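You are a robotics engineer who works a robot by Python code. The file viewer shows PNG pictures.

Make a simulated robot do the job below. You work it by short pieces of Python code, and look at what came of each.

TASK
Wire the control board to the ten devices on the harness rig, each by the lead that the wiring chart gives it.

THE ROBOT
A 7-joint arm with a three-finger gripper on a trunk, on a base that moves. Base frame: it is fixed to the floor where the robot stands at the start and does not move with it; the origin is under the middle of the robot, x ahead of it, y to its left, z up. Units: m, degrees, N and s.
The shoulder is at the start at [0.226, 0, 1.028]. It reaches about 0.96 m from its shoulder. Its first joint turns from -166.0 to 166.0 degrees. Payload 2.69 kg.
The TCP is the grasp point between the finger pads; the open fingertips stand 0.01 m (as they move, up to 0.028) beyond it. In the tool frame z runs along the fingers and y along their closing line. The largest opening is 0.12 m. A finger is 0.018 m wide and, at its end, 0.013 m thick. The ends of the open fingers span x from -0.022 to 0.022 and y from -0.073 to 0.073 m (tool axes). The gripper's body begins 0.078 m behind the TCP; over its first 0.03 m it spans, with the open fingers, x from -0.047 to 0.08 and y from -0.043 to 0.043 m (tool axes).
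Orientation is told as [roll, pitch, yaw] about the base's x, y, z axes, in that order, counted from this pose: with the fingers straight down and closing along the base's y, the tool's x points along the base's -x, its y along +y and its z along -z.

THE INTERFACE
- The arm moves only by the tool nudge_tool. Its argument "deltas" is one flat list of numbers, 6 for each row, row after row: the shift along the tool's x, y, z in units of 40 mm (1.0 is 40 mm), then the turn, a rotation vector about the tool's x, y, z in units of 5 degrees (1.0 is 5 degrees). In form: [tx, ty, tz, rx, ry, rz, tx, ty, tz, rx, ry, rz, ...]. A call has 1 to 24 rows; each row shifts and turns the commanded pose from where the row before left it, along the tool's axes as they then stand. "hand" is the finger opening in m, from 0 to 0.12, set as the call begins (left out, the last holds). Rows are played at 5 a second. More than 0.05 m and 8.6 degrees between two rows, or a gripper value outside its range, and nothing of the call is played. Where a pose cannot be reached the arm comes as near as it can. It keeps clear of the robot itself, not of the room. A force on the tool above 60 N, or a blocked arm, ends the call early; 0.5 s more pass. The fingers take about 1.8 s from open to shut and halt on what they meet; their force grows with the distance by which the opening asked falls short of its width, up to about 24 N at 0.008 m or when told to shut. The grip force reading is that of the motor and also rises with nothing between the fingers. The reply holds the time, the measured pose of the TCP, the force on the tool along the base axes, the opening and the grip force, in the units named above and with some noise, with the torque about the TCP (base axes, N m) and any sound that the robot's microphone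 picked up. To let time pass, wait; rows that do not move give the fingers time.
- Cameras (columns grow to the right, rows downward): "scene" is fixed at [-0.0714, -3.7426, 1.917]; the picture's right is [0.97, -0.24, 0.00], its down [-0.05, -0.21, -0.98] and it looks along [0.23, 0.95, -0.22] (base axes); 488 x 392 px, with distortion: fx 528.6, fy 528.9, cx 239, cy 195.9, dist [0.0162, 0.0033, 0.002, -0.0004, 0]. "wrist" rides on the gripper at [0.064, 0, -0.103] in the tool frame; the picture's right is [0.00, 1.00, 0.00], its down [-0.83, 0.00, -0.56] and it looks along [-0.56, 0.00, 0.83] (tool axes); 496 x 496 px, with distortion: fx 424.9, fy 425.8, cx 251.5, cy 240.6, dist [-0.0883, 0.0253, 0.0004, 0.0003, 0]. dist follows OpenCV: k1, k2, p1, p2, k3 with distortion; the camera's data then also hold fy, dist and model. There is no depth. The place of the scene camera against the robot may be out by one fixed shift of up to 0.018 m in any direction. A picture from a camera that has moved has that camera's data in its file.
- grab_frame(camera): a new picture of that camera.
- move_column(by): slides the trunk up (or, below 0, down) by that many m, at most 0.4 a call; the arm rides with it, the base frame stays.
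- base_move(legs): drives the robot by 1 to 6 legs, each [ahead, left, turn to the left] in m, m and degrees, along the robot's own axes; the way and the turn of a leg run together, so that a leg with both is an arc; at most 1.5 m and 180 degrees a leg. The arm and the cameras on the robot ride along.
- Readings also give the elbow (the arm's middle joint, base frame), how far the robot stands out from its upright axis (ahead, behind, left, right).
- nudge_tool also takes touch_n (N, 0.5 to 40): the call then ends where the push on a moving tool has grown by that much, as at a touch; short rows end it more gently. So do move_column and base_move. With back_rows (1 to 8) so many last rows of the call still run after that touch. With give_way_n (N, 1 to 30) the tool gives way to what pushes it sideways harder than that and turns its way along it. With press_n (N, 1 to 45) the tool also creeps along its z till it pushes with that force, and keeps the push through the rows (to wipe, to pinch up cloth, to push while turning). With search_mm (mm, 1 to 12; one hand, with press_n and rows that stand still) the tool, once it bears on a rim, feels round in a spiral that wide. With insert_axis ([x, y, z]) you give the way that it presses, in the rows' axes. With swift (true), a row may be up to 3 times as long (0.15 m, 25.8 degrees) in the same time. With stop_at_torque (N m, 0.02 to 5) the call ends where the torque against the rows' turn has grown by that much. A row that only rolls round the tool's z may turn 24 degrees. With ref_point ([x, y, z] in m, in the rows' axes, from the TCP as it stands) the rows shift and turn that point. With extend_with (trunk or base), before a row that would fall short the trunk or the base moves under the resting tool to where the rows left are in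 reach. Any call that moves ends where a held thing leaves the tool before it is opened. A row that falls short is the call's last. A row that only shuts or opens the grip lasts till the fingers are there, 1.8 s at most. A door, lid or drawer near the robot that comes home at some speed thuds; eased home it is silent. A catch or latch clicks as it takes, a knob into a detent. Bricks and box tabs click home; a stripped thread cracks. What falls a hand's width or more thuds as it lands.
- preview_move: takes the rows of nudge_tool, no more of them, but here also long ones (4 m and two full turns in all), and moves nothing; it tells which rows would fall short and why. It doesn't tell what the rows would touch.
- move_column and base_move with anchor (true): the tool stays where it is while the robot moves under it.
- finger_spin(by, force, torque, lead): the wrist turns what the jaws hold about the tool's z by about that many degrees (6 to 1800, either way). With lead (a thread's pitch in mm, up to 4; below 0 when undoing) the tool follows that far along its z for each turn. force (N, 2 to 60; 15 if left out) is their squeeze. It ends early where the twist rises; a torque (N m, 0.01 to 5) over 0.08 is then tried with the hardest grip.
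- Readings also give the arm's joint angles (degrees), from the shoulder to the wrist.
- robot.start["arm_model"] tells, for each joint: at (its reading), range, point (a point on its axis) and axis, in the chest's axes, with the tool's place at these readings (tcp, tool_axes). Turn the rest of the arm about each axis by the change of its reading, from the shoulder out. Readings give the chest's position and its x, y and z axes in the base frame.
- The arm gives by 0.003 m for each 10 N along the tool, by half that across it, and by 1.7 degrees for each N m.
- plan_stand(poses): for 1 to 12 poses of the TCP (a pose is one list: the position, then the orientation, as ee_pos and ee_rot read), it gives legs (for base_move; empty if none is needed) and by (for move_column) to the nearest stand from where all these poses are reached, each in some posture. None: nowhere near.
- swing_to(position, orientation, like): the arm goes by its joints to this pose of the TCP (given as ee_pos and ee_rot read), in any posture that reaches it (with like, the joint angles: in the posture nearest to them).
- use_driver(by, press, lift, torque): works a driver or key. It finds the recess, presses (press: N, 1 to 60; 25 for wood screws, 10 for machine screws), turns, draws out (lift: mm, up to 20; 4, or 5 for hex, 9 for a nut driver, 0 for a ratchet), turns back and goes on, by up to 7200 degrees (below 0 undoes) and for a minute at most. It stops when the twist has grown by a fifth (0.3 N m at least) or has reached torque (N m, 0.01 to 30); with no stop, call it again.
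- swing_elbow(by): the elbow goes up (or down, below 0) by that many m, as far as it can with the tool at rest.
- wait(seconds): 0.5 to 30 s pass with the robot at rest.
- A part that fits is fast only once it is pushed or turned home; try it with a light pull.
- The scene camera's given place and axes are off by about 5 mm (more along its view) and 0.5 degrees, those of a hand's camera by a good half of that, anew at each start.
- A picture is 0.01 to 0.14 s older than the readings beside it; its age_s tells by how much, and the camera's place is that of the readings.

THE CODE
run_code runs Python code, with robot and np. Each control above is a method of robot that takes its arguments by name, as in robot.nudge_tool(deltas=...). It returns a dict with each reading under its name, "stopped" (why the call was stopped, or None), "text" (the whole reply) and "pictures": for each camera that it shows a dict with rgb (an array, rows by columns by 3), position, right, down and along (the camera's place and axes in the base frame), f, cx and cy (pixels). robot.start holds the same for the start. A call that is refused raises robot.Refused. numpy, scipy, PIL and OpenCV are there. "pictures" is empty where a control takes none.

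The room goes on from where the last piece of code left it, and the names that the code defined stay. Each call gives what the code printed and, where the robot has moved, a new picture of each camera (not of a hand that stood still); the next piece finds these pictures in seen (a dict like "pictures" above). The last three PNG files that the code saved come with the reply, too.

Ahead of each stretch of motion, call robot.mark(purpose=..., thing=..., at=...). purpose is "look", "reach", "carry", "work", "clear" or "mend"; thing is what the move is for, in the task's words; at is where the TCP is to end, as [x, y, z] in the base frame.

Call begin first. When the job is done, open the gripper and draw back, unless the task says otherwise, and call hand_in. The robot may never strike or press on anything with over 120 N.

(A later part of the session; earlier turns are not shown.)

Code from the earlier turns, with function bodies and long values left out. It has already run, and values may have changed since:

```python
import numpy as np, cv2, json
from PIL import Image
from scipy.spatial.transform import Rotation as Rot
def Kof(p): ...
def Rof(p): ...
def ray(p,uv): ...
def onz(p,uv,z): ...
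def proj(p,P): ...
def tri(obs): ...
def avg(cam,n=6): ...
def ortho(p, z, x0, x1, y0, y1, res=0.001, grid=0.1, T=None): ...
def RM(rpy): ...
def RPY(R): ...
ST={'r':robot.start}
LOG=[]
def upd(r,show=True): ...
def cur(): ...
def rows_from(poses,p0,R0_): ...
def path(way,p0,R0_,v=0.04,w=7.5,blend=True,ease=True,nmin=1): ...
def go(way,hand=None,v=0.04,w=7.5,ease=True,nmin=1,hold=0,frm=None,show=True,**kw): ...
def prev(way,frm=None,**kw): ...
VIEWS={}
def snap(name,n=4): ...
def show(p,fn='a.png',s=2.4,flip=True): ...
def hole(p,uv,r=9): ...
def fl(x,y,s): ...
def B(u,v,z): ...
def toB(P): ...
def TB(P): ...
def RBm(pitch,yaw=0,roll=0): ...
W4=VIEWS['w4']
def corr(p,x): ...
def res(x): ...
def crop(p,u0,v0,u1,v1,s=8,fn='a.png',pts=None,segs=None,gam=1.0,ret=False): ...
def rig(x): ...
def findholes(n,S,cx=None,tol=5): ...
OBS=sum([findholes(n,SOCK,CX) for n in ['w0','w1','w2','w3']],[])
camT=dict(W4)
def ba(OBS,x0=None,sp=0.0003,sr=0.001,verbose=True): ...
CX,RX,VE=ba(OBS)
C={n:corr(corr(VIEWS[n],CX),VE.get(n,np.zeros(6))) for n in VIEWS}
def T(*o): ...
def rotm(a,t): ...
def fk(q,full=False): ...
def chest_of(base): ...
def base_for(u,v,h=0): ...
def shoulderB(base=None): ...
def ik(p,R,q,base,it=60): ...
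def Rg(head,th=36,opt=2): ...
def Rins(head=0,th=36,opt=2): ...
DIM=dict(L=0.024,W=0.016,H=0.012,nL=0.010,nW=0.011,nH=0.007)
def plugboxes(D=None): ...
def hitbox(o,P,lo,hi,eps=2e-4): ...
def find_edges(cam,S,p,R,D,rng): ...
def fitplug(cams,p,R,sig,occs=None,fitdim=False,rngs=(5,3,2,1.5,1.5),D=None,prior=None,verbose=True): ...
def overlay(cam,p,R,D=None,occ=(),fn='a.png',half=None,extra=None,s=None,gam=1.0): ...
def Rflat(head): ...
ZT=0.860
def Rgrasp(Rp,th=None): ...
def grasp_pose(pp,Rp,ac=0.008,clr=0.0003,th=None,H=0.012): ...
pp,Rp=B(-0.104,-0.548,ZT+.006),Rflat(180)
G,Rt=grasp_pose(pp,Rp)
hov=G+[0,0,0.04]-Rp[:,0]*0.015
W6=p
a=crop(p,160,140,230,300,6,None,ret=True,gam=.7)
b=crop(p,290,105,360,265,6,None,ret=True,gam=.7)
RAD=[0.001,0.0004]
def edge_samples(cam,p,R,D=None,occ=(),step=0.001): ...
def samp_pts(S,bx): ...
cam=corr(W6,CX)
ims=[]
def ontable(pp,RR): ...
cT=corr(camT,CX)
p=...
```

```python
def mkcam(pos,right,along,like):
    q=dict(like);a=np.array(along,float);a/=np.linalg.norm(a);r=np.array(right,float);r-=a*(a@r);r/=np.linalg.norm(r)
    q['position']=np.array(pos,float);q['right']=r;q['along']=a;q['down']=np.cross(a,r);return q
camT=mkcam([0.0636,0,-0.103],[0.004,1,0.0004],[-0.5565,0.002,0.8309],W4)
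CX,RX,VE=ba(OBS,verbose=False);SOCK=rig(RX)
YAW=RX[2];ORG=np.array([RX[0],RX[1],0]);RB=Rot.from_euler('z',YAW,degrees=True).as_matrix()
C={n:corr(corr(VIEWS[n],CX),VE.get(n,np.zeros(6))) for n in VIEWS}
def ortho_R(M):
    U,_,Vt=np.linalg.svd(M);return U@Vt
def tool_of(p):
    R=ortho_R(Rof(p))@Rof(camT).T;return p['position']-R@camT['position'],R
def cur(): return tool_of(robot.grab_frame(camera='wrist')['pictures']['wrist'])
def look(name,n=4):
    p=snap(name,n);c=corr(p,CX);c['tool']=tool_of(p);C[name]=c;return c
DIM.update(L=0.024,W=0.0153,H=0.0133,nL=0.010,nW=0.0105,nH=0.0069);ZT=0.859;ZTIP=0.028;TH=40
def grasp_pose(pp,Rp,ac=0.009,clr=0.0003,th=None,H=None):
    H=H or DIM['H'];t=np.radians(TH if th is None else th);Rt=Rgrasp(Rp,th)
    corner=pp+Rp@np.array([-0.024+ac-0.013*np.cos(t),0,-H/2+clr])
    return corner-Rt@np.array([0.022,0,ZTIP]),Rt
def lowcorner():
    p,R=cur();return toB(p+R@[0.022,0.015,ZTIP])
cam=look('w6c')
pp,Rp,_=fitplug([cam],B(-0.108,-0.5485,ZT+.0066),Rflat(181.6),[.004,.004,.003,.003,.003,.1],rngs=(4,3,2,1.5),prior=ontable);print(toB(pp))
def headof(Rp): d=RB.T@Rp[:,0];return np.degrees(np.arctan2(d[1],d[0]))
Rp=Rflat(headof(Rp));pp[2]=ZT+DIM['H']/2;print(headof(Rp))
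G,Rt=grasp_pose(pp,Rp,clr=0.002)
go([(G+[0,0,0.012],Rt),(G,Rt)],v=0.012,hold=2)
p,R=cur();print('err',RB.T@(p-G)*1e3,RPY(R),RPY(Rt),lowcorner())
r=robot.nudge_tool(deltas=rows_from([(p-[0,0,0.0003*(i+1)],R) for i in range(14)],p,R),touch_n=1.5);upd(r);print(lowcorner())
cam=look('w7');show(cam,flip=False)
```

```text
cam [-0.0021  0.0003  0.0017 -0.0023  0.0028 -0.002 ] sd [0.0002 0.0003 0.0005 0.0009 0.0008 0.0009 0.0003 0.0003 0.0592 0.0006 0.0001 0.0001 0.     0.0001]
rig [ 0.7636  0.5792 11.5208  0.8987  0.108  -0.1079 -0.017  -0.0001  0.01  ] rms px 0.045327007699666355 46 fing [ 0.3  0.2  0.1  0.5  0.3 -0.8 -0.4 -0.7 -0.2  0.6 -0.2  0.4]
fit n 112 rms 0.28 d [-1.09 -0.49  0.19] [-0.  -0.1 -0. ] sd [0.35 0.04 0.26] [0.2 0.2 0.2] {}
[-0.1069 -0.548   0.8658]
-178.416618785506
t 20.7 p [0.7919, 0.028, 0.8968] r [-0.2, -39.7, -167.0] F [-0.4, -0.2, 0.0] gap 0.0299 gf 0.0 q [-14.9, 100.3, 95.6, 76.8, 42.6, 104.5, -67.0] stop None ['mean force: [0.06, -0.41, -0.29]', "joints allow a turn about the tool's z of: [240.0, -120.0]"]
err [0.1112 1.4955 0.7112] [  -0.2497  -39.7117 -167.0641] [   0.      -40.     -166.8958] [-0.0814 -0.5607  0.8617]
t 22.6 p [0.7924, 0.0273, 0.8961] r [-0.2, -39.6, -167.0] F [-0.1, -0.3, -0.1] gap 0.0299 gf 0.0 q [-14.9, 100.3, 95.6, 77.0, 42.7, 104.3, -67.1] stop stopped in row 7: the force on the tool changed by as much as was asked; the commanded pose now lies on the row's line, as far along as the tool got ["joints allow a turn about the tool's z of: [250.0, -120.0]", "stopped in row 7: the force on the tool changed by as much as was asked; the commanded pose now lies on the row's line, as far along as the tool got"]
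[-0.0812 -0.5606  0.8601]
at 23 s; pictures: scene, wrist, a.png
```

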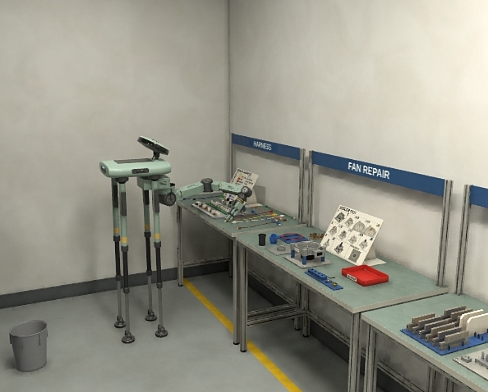

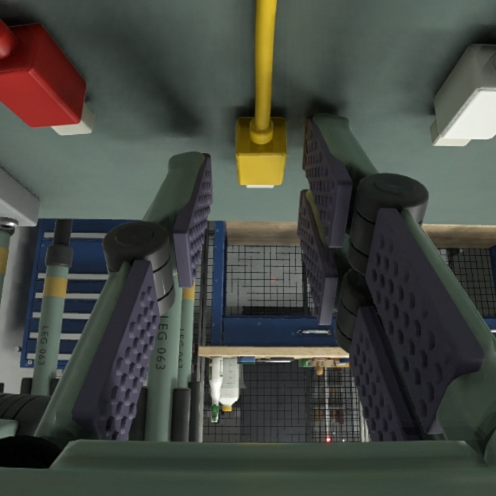

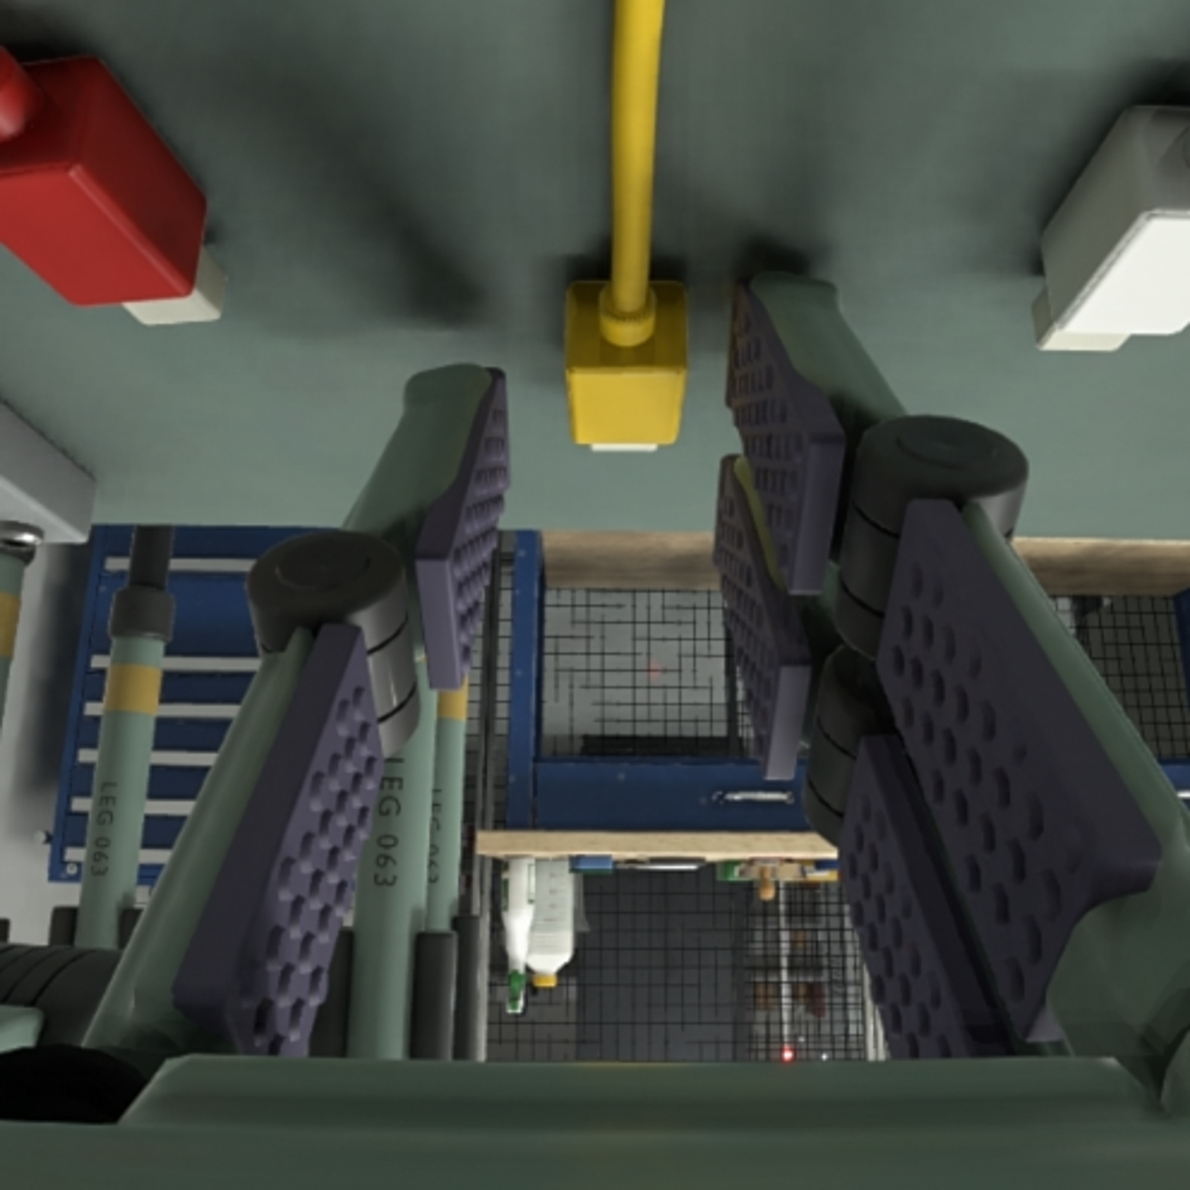

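```python
c7=C['w7']
pp,Rp,_=fitplug([C['w6c'],c7],pp,Rp,[.004,.004,.003,.003,.003,.1],rngs=(4,3,2,1.5));print(toB(pp))
r=upd(robot.nudge_tool(deltas=[0]*6,hand=0.008))
cam=look('w8');crop(cam,190,80,330,250,7);print(lowcorner())
```

```text
fit n 218 rms 0.37 d [-0.92 -0.36  0.9 ] [-0.1  0.1  1.4] sd [0.26 0.03 0.16] [0.2 0.1 0.2] {}
[-0.106  -0.5479  0.8665]
t 23.9 p [0.7924, 0.0273, 0.8961] r [-0.2, -39.6, -167.0] F [-0.3, 0.1, 0.4] gap 0.0161 gf 17.1 q [-15.0, 100.3, 95.6, 77.0, 42.7, 104.3, -67.1] stop None ['mean force: [-0.1, -0.19, 0.0]', "joints allow a turn about the tool's z of: [240.0, -120.0]"]
[-0.0812 -0.5606  0.8601]
at 24 s; pictures: scene, wrist, a.png
```

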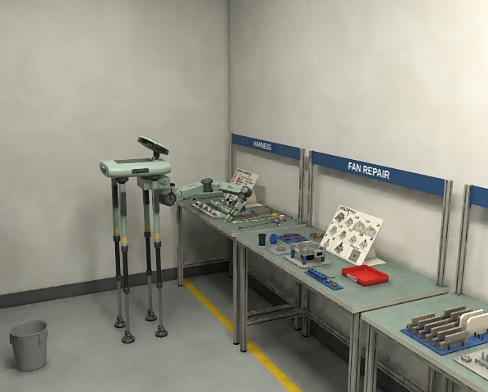

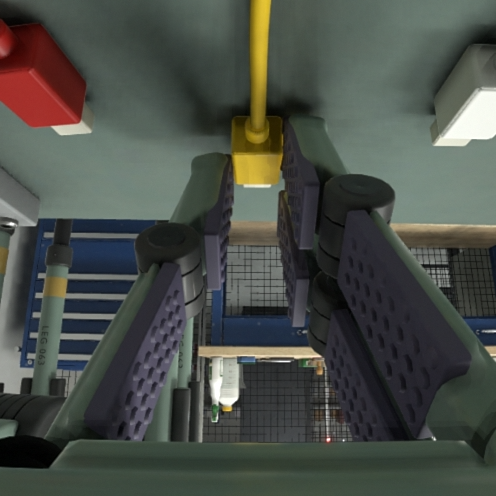

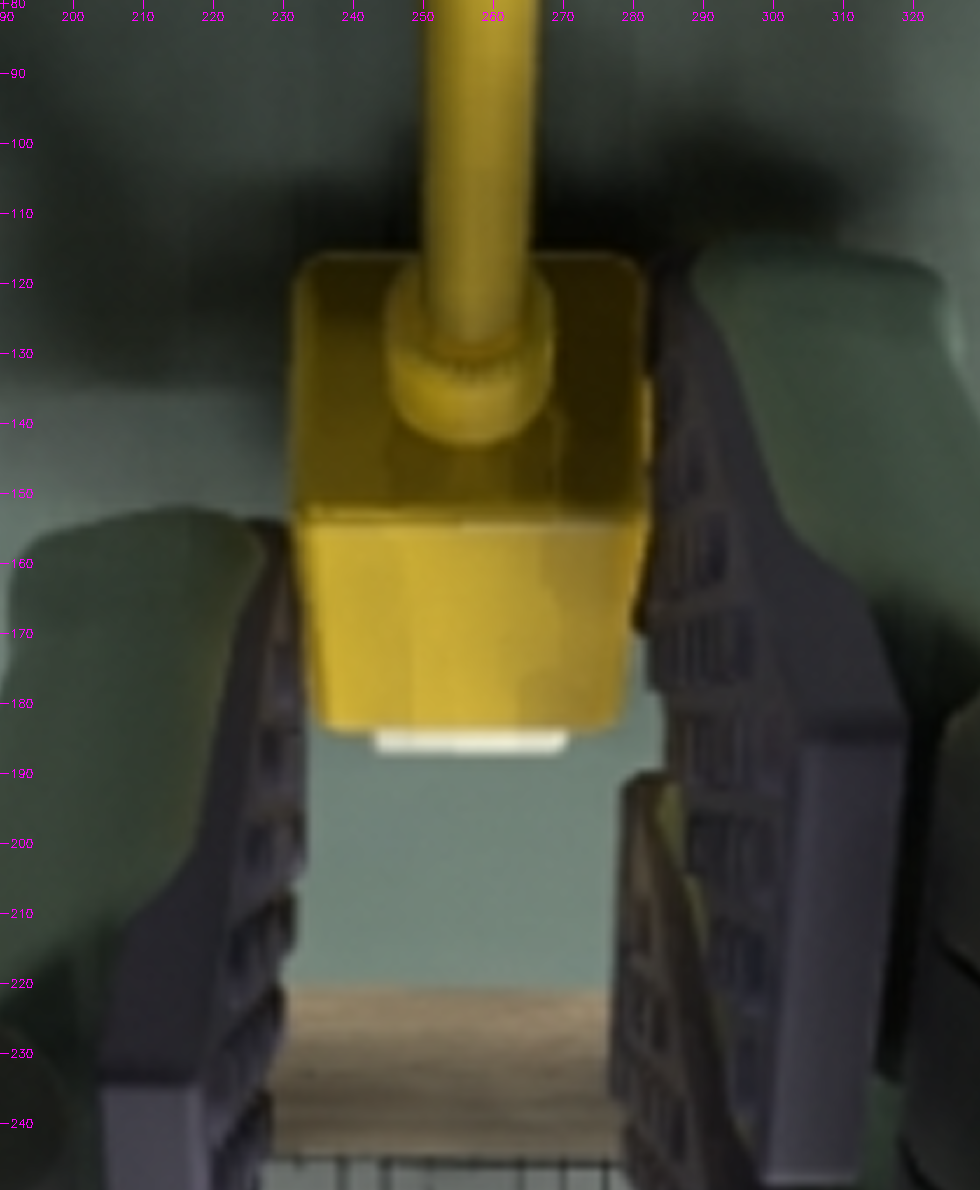

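```python
def fingerocc(tool,gap):
    p,R=tool;g=gap/2+0.0003
    return [(p,R,np.array([-.009,-g-.02,-.06]),np.array([.009,-g,ZTIP])),(p,R,np.array([.004,g,-.06]),np.array([.022,g+.02,ZTIP])),(p,R,np.array([-.022,g,-.06]),np.array([-.004,g+.02,ZTIP]))]
def inhand(cam,init,sig=(.003,.0005,.003,.02,.1,.02),fn='a.png',rngs=(5,3,2,1.5),gam=.7):
    p,R=cam['tool'];occ=fingerocc(cam['tool'],cam['gap'])
    pp,Rp,_=fitplug([cam],p+R@init[0],R@init[1],list(sig),occs=[occ],rngs=rngs)
    h=(R.T@(pp-p),R.T@Rp)
    if fn: overlay(cam,pp,Rp,occ=occ,fn=fn,gam=gam)
    e=Rot.from_matrix(h[1]@Rgrasp(np.eye(3))).as_rotvec()
    print('in hand',(h[0]*1e3).round(2),'turn from nominal (tool axes)',np.degrees(e).round(1))
    return h
def nominal_hold(ac=0.009):
    G,Rt=grasp_pose(np.zeros(3),np.eye(3),ac=ac);return (-Rt.T@G,Rt.T)
print(nominal_hold()[0])
HOLD=inhand(C['w8'],nominal_hold(),fn='b.png')
def plan(way,q=None,base=None,v=0.04,w=7.5,frm=None,verbose=True):
    q=np.array(ST['r']['joint angles'] if q is None else q,float);base=base or ST['r']['robot x, y, heading']
    p0,Rr=frm or cur();worst=(0,999,9)
    for p,R in path(way,p0,Rr,v,w):
        q,e,el,m=ik(p,R,q,base,it=14);worst=(max(worst[0],e),min(worst[1],m),min(worst[2],el[2]))
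        if verbose>1: print(toB(p).round(2),q.round(0),'%.3f'%e,el.round(2))
    if verbose: print('plan: err %.3f margin %.0f elbow z %.2f'%worst,q.round(0))
    return q,worst
def Rins(head=0,th=None): return RBm(90-(TH if th is None else th),head+180)
p,R=cur()
way=[(p+[0,0,0.04],R),(B(0.0,-0.54,1.08),RBm(5,180)),(B(0.12,-0.53,1.18),Rins())]
plan(way,verbose=2);print(prev(way))
```

```text
[-0.0012  0.      0.0392]
fit n 104 rms 0.26 d [-2.93 -0.07  1.35] [-0.4  1.4  0.2] sd [0.44 0.05 0.23] [0.5 0.3 0.3] {}
in hand [ 0.37 -0.04 36.49] turn from nominal (tool axes) [ 0.2  1.4 -0.4]
[-0.08 -0.55  0.91] [-14. 104.  98.  76.  39. 104. -66.] 0.000 [-0.13 -0.24  1.11]
[-0.08 -0.55  0.94] [-14. 107.  97.  76.  38. 105. -66.] 0.000 [-0.14 -0.24  1.13]
[-0.06 -0.54  0.97] [-15. 110.  94.  76.  42. 104. -66.] 0.000 [-0.15 -0.24  1.15]
[-0.05 -0.54  0.99] [-16. 112.  91.  77.  46. 104. -67.] 0.000 [-0.15 -0.24  1.16]
[-0.04 -0.54  1.01] [-16. 114.  87.  77.  52. 104. -68.] 0.000 [-0.16 -0.24  1.17]
[-0.03 -0.54  1.03] [-17. 115.  83.  78.  58. 105. -68.] 0.000 [-0.16 -0.24  1.18]
[-0.01 -0.54  1.06] [-17. 116.  79.  79.  64. 105. -68.] 0.000 [-0.17 -0.23  1.19]
[ 0.   -0.54  1.08] [-18. 116.  76.  80.  71. 105. -68.] 0.000 [-0.17 -0.23  1.19]
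[ 0.02 -0.54  1.1 ] [-18. 116.  73.  80.  78. 105. -68.] 0.000 [-0.17 -0.23  1.19]
[ 0.04 -0.54  1.11] [-18. 116.  71.  81.  85. 104. -67.] 0.000 [-0.17 -0.23  1.19]
[ 0.06 -0.54  1.13] [-18. 115.  69.  83.  92. 103. -67.] 0.000 [-0.17 -0.23  1.19]
[ 0.07 -0.53  1.14] [-18. 114.  68.  84.  99. 102. -66.] 0.000 [-0.17 -0.23  1.19]
[ 0.09 -0.53  1.16] [-18. 113.  66.  85. 107. 100. -65.] 0.000 [-0.16 -0.22  1.18]
[ 0.11 -0.53  1.17] [-19. 112.  65.  86. 114.  98. -64.] 0.000 [-0.16 -0.22  1.17]
[ 0.12 -0.53  1.18] [-18. 110.  64.  87. 118.  98. -64.] 0.000 [-0.16 -0.22  1.17]
plan: err 0.000 margin 8 elbow z 1.11 [-18. 110.  64.  87. 118.  98. -64.]
every row is in reach
at 24 s; pictures: scene, wrist, b.png
```

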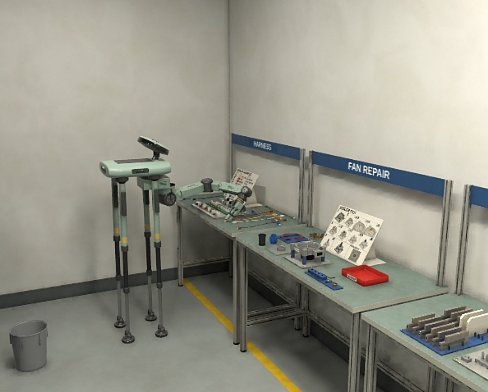

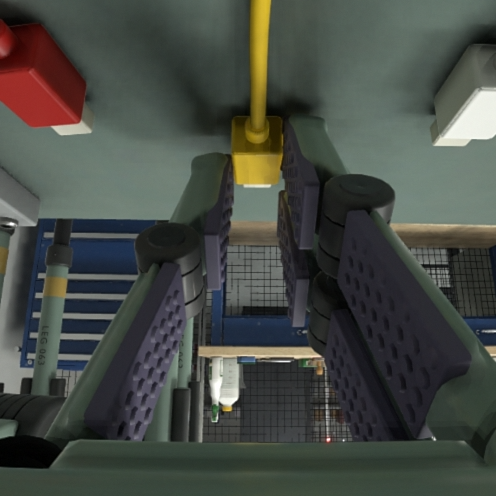

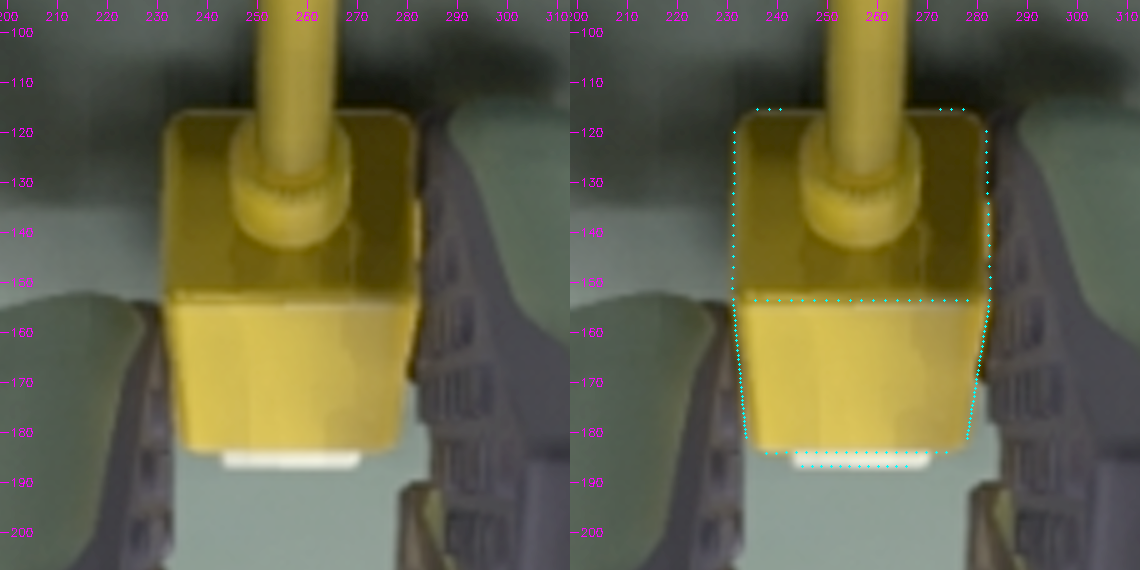

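```python
ZT=0.860
robot.mark(purpose='carry',thing='yellow lead',at=list(way[-1][0]))
go(way,v=0.03,w=6)
cam=look('w9');show(cam,flip=False,s=2)
h=inhand(cam,HOLD,fn='b.png')
def scene(fn='c.png',box=(160,140,320,250),s=8,n=8):
    p=avg('scene',n);crop(p,*box,s,fn);return p
scene()
```

```text
t 26.0 p [0.8342, 0.0405, 1.0127] r [0.0, -16.6, -167.8] F [0.0, 0.2, 0.0] gap 0.0078 gf 0.0 q [-16.7, 115.4, 88.9, 77.3, 50.1, 103.4, -66.4] stop stopped in row 8: the held thing left the tool; the commanded pose is now the measured one ["joints allow a turn about the tool's z of: [240.0, -110.0]", 'stopped in row 8: the held thing left the tool; the commanded pose is now the measured one']
fit n 49 rms 0.11 d [-0.16  0.16 -0.09] [-0.2  1.6 -0.1] sd [2.34 0.43 1.64] [1.1 3.3 1.1] {}
in hand [ 0.78  0.1  36.7 ] turn from nominal (tool axes) [ 0.4  3.1 -0.4]
at 26 s; pictures: scene, wrist, a.png, b.png, c.png
```

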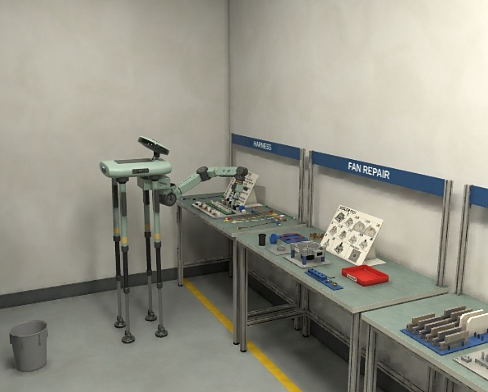

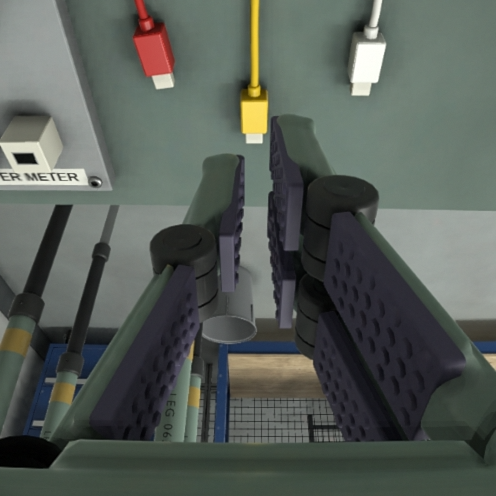

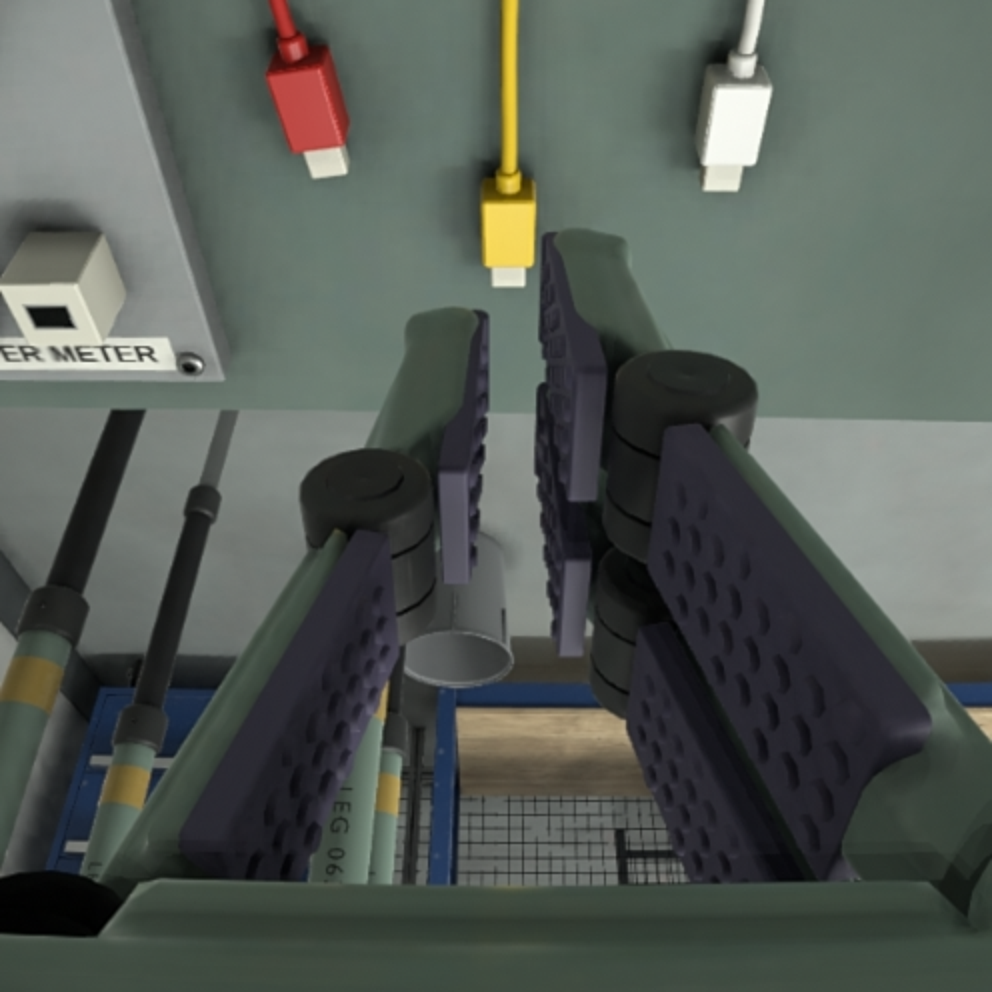

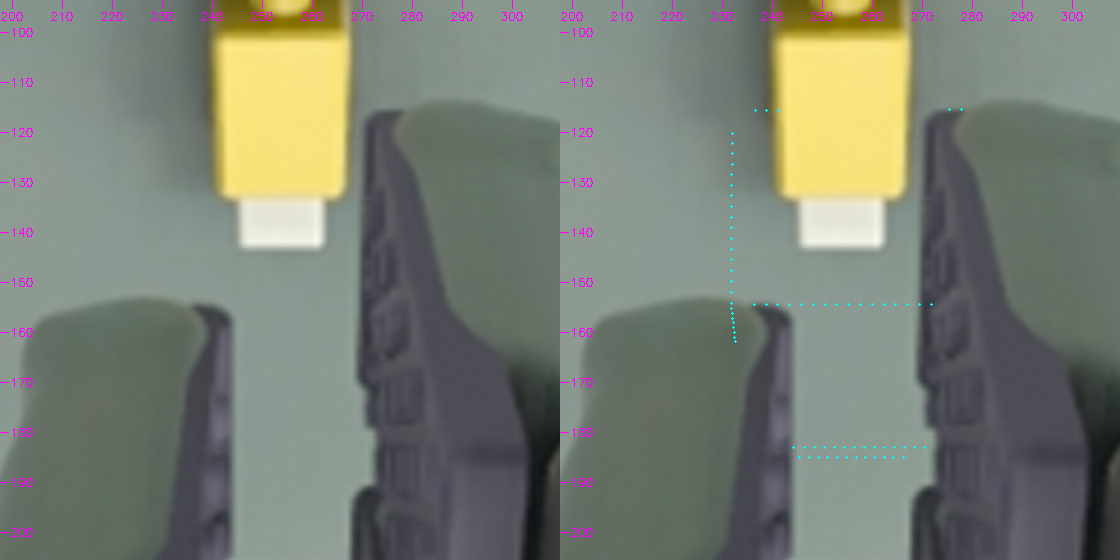

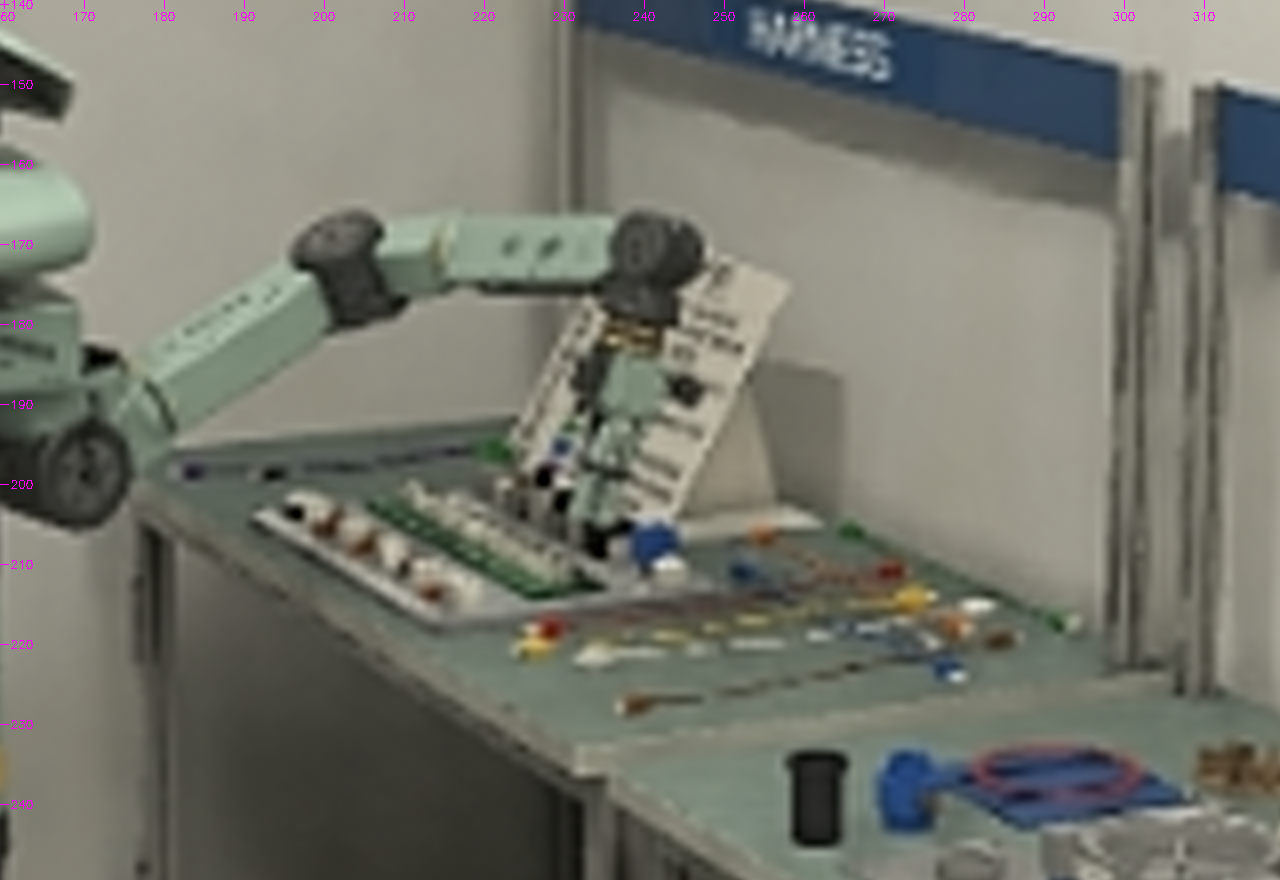

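```python
c9=C['w9']
pp2,Rp2,_=fitplug([c9],B(-0.107,-0.548,ZT+.0066),Rflat(181.6),[.004,.004,.003,.003,.003,.1],rngs=(6,4,3,2,1.5),prior=ontable);print(toB(pp2),headof(Rp2))
for nm,u,v,h in [('red',-0.0699,-0.4903,188.5),('white',-0.0722,-0.6057,181.8)]:
    cams=[c9,C['w6c'],C['w7'],C['w4']]
    a,b,DD=fitplug(cams,B(u,v,0.866),Rflat(h),[.004,.004,.003,.003,.003,.1],fitdim=True,rngs=(4,3,2,1.5));print(nm,toB(a),a[2]-DD['H']/2)
a=crop(C['w7'],195,100,315,200,5,None,ret=True,gam=.55);b=crop(C['w8'],195,100,315,200,5,None,ret=True,gam=.55)
c=crop(C['w8'],215,140,255,190,10,None,ret=True,gam=.5);d=crop(C['w8'],262,105,302,155,10,None,ret=True,gam=.5);e=crop(c9,215,140,255,190,10,None,ret=True,gam=.5)
Image.fromarray(np.vstack([np.hstack([a,b]),np.hstack([c,d,e])])).save('a.png')
for l in LOG[-3:]:print(l['text'])
```

```text
fit n 116 rms 0.32 d [ 2.34 -4.16  0.1 ] [-0.   0.  -0.2] sd [0.24 0.06 0.29] [0.2 0.2 0.3] {}
[-0.1095 -0.5439  0.8667] -178.58149503494485
fit n 595 rms 0.37 d [-1.49  0.12  0.59] [0.1 0.1 0.2] sd [0.1  0.06 0.08] [0.2 0.2 0.2] {'L': np.float64(22.83), 'W': np.float64(15.14), 'H': np.float64(13.51), 'nL': np.float64(10.25), 'nW': np.float64(10.41), 'nH': np.float64(6.43)}
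red [-0.0684 -0.4902  0.8666] 0.8598147589387753
fit n 571 rms 0.32 d [ 1.54  0.   -1.59] [-0.2 -0.   0.2] sd [0.13 0.05 0.09] [0.2 0.2 0.2] {'L': np.float64(24.16), 'W': np.float64(15.53), 'H': np.float64(13.98), 'nL': np.float64(10.16), 'nW': np.float64(10.46), 'nH': np.float64(6.93)}
white [-0.0737 -0.6058  0.8644] 0.8574364813268401
time_s: 22.6
ee_pos: [0.7924, 0.0273, 0.8961]
ee_rot: [-0.2, -39.6, -167.0]
wrist_force: [-0.1, -0.3, -0.1]
moment: [0.03, 0.01, -0.03]
finger_gap: 0.0299
grip_force: 0.0
joint angles: [-14.9, 100.3, 95.6, 77.0, 42.7, 104.3, -67.1]
elbow: [0.684, 0.3137, 1.0911]
joints allow a turn about the tool's z of: [250.0, -120.0]
trunk travel left (down, up): [-0.606, 0.007]
robot x, y, heading: [0.126, 0.1541, 10.8]
stands out: [0.842, 0.306, 0.306, 0.306]
chest position: [0.2501, 0.1772, 1.0286]
chest axes: [[0.9828, 0.1848, 0.0], [-0.1848, 0.9828, 0.0], [0.0, 0.0, 1.0]]
stopped in row 7: the force on the tool changed by as much as was asked; the commanded pose now lies on the row's line, as far along as the tool got
time_s: 23.9
ee_pos: [0.7924, 0.0273, 0.8961]
ee_rot: [-0.2, -39.6, -167.0]
wrist_force: [-0.3, 0.1, 0.4]
mean force: [-0.1, -0.19, 0.0]
moment: [0.01, -0.01, 0.02]
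finger_gap: 0.0161
grip_force: 17.1
joint angles: [-15.0, 100.3, 95.6, 77.0, 42.7, 104.3, -67.1]
elbow: [0.684, 0.3137, 1.0911]
joints allow a turn about the tool's z of: [240.0, -120.0]
trunk travel left (down, up): [-0.606, 0.007]
robot x, y, heading: [0.126, 0.1541, 10.8]
stands out: [0.842, 0.306, 0.306, 0.306]
chest position: [0.2502, 0.1772, 1.0286]
chest axes: [[0.9828, 0.1849, 0.0], [-0.1849, 0.9828, 0.0], [0.0, 0.0, 1.0]]
time_s: 26.0
ee_pos: [0.8342, 0.0405, 1.0127]
ee_rot: [0.0, -16.6, -167.8]
wrist_force: [0.0, 0.2, 0.0]
moment: [0.0, -0.01, 0.0]
finger_gap: 0.0078
grip_force: 0.0
joint angles: [-16.7, 115.4, 88.9, 77.3, 50.1, 103.4, -66.4]
elbow: [0.6531, 0.3109, 1.1807]
joints allow a turn about the tool's z of: [240.0, -110.0]
trunk travel left (down, up): [-0.606, 0.007]
robot x, y, heading: [0.1262, 0.1541, 10.8]
stands out: [0.799, 0.306, 0.306, 0.306]
chest position: [0.2495, 0.1761, 1.027]
chest axes: [[0.9828, 0.1848, -0.0006], [-0.1848, 0.9828, 0.0001], [0.0006, 0.0, 1.0]]
stopped in row 8: the held thing left the tool; the commanded pose is now the measured one
at 26 s; pictures: a.png
```

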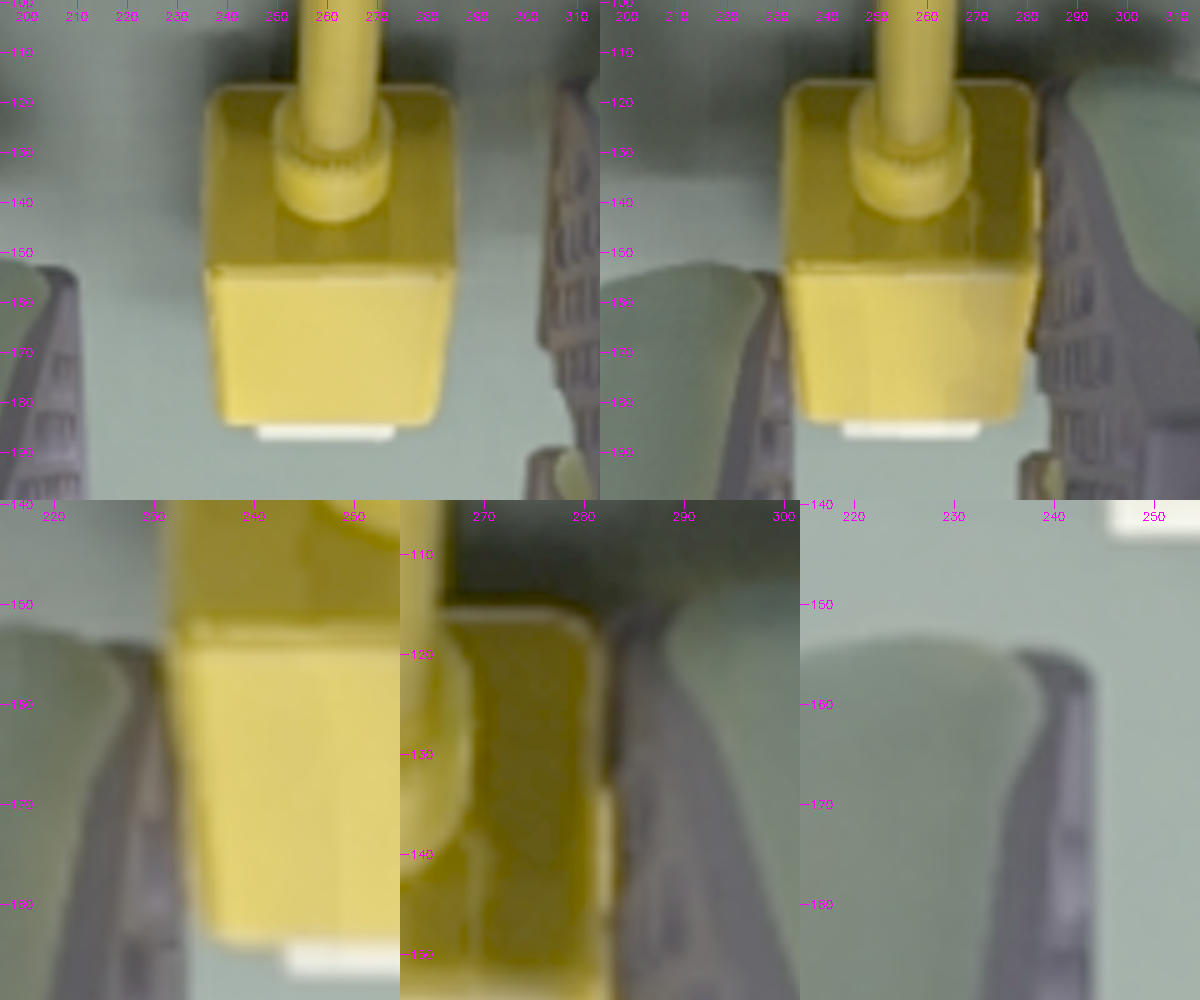

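```python
TH=35
pp,Rp=pp2.copy(),Rflat(headof(Rp2));pp[2]=ZT+DIM['H']/2
G,Rt=grasp_pose(pp,Rp,ac=0.007,clr=0.001)
robot.mark(purpose='mend',thing='yellow lead, near plug',at=list(G))
go([(G+[0,0,0.03],Rt),(G,Rt)],v=0.025,hand=0.027,hold=2)
p,R=cur();print('err',RB.T@(p-G)*1e3,RPY(R),RPY(Rt),lowcorner())
r=robot.nudge_tool(deltas=rows_from([(p-[0,0,0.0005*(i+1)],R) for i in range(14)],p,R),touch_n=3.5);upd(r);print(lowcorner())
cam=look('w10');crop(cam,190,80,330,250,6,gam=.7)
a,b,_=fitplug([cam],pp,Rp,[.004,.004,.003,.003,.003,.1],rngs=(6,4,3,2,1.5),prior=ontable);print(toB(a),toB(pp),headof(b))
```

```text
t 27.9 p [0.7867, 0.0314, 0.8969] r [-0.4, -34.9, -167.0] F [1.1, 0.6, 0.7] gap 0.0272 gf 0.1 q [-17.2, 102.2, 95.0, 82.0, 45.1, 101.0, -68.4] stop None ['mean force: [0.22, -0.64, 0.79]', "joints allow a turn about the tool's z of: [250.0, -120.0]"]
err [-0.7297  1.9817 -0.4566] [  -0.4198  -34.8398 -166.9236] [   0.      -35.     -167.0607] [-0.0821 -0.556   0.8605]
t 29.2 p [0.7867, 0.0314, 0.8969] r [-0.4, -34.9, -167.0] F [0.0, 0.0, 0.8] gap 0.0272 gf 0.0 q [-17.2, 102.2, 95.0, 82.0, 45.2, 101.0, -68.5] stop stopped in row 4: the force on the tool changed by as much as was asked; the commanded pose now lies on the row's line, as far along as the tool got ["joints allow a turn about the tool's z of: [250.0, -120.0]", "stopped in row 4: the force on the tool changed by as much as was asked; the commanded pose now lies on the row's line, as far along as the tool got"]
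[-0.082  -0.5561  0.8605]
fit n 108 rms 0.33 d [-2.19  0.08  0.2 ] [-0.   0.1  0.5] sd [0.36 0.04 0.21] [0.2 0.2 0.2] {}
[-0.1073 -0.544   0.8668] [-0.1095 -0.5439  0.8666] -178.11935941988122
at 29 s; pictures: scene, wrist, a.png
```

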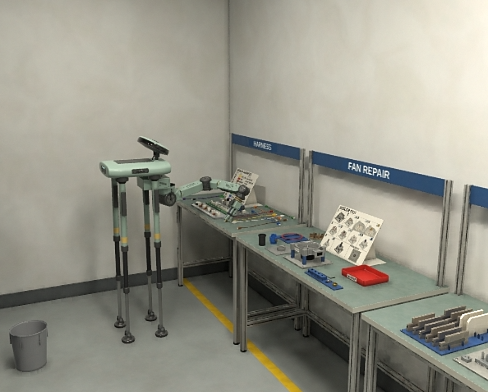

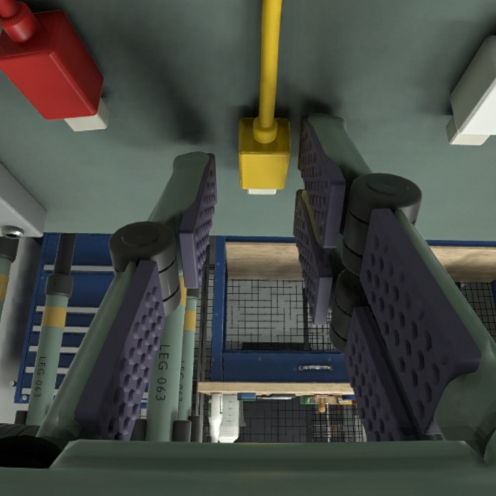

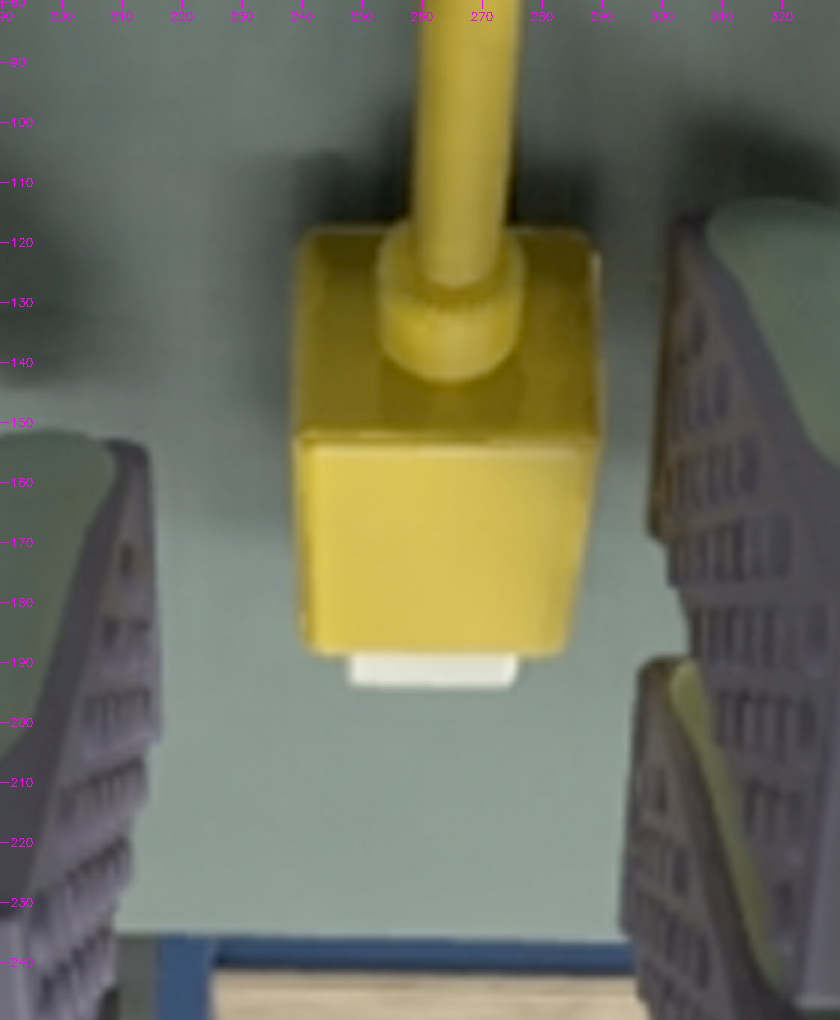

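```python
r=upd(robot.nudge_tool(deltas=[0]*6,hand=0.012))
c1=look('w11',2)
r=upd(robot.wait(seconds=1.0))
c2=look('w12',2)
Image.fromarray(np.hstack([crop(c,195,95,325,255,5,None,ret=True,gam=.6) for c in (c1,c2)])).save('a.png')
```

```text
t 30.2 p [0.7881, 0.0309, 0.8967] r [-0.4, -34.9, -166.9] F [0.3, 0.0, -0.4] gap 0.0159 gf 9.5 q [-17.1, 102.2, 95.0, 81.8, 45.2, 101.1, -68.4] stop None ['mean force: [0.07, 0.0, 0.12]', "joints allow a turn about the tool's z of: [250.0, -120.0]"]
t 31.2 p [0.7881, 0.0309, 0.8967] r [-0.4, -34.9, -166.9] F [0.0, 0.0, 0.0] gap 0.0159 gf 8.8 q [-17.1, 102.2, 95.0, 81.8, 45.2, 101.1, -68.4] stop None ['mean force: [-0.05, 0.14, -0.19]']
at 31 s; pictures: scene, wrist, a.png
```

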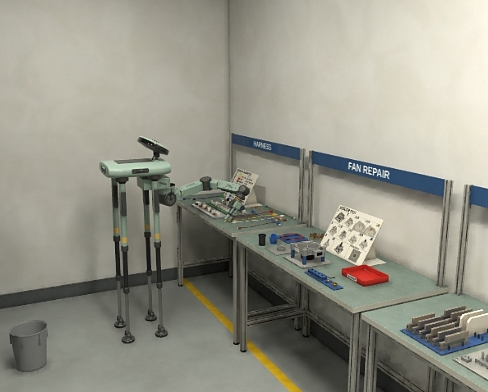

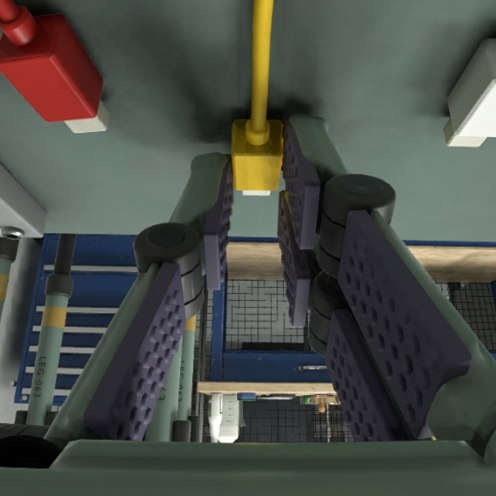

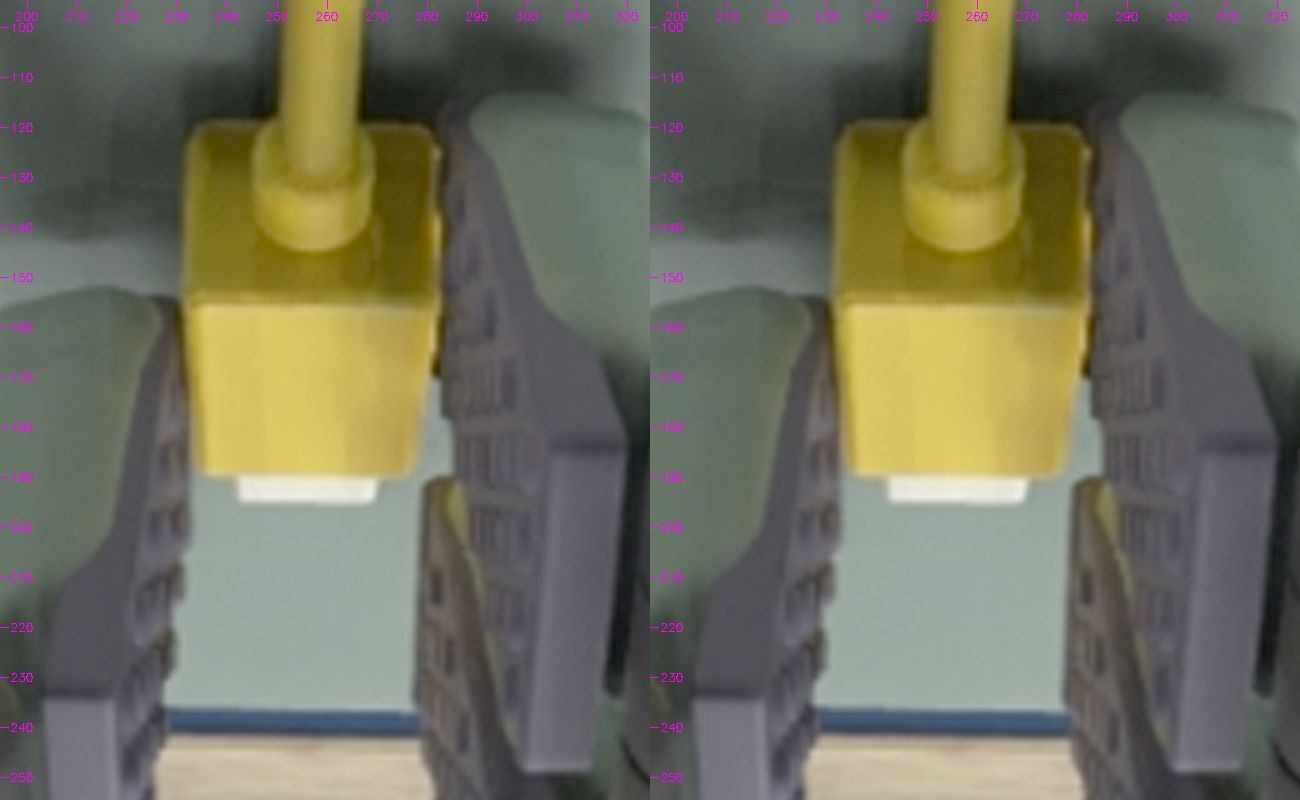

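```python
p,R=cur()
go([(p+[0,0,0.015],R)],v=0.006)
c1=look('w13',2)
r=upd(robot.wait(seconds=1.0))
c2=look('w14',2)
Image.fromarray(np.hstack([crop(c,195,95,325,255,5,None,ret=True,gam=.6) for c in (c1,c2)])).save('a.png')
```

```text
t 32.3 p [0.7867, 0.0311, 0.911] r [-0.4, -34.8, -166.9] F [0.0, 0.3, -0.2] gap 0.0159 gf 9.9 q [-17.1, 103.3, 94.1, 81.5, 44.2, 102.1, -68.9] stop None ["joints allow a turn about the tool's z of: [250.0, -120.0]"]
t 33.3 p [0.7866, 0.0312, 0.9108] r [-0.4, -34.9, -166.9] F [0.9, 0.0, -0.3] gap 0.0159 gf 9.0 q [-17.0, 103.3, 94.1, 81.5, 44.1, 102.1, -68.9] stop None ['mean force: [0.12, -0.02, -0.19]']
at 33 s; pictures: scene, wrist, a.png
```

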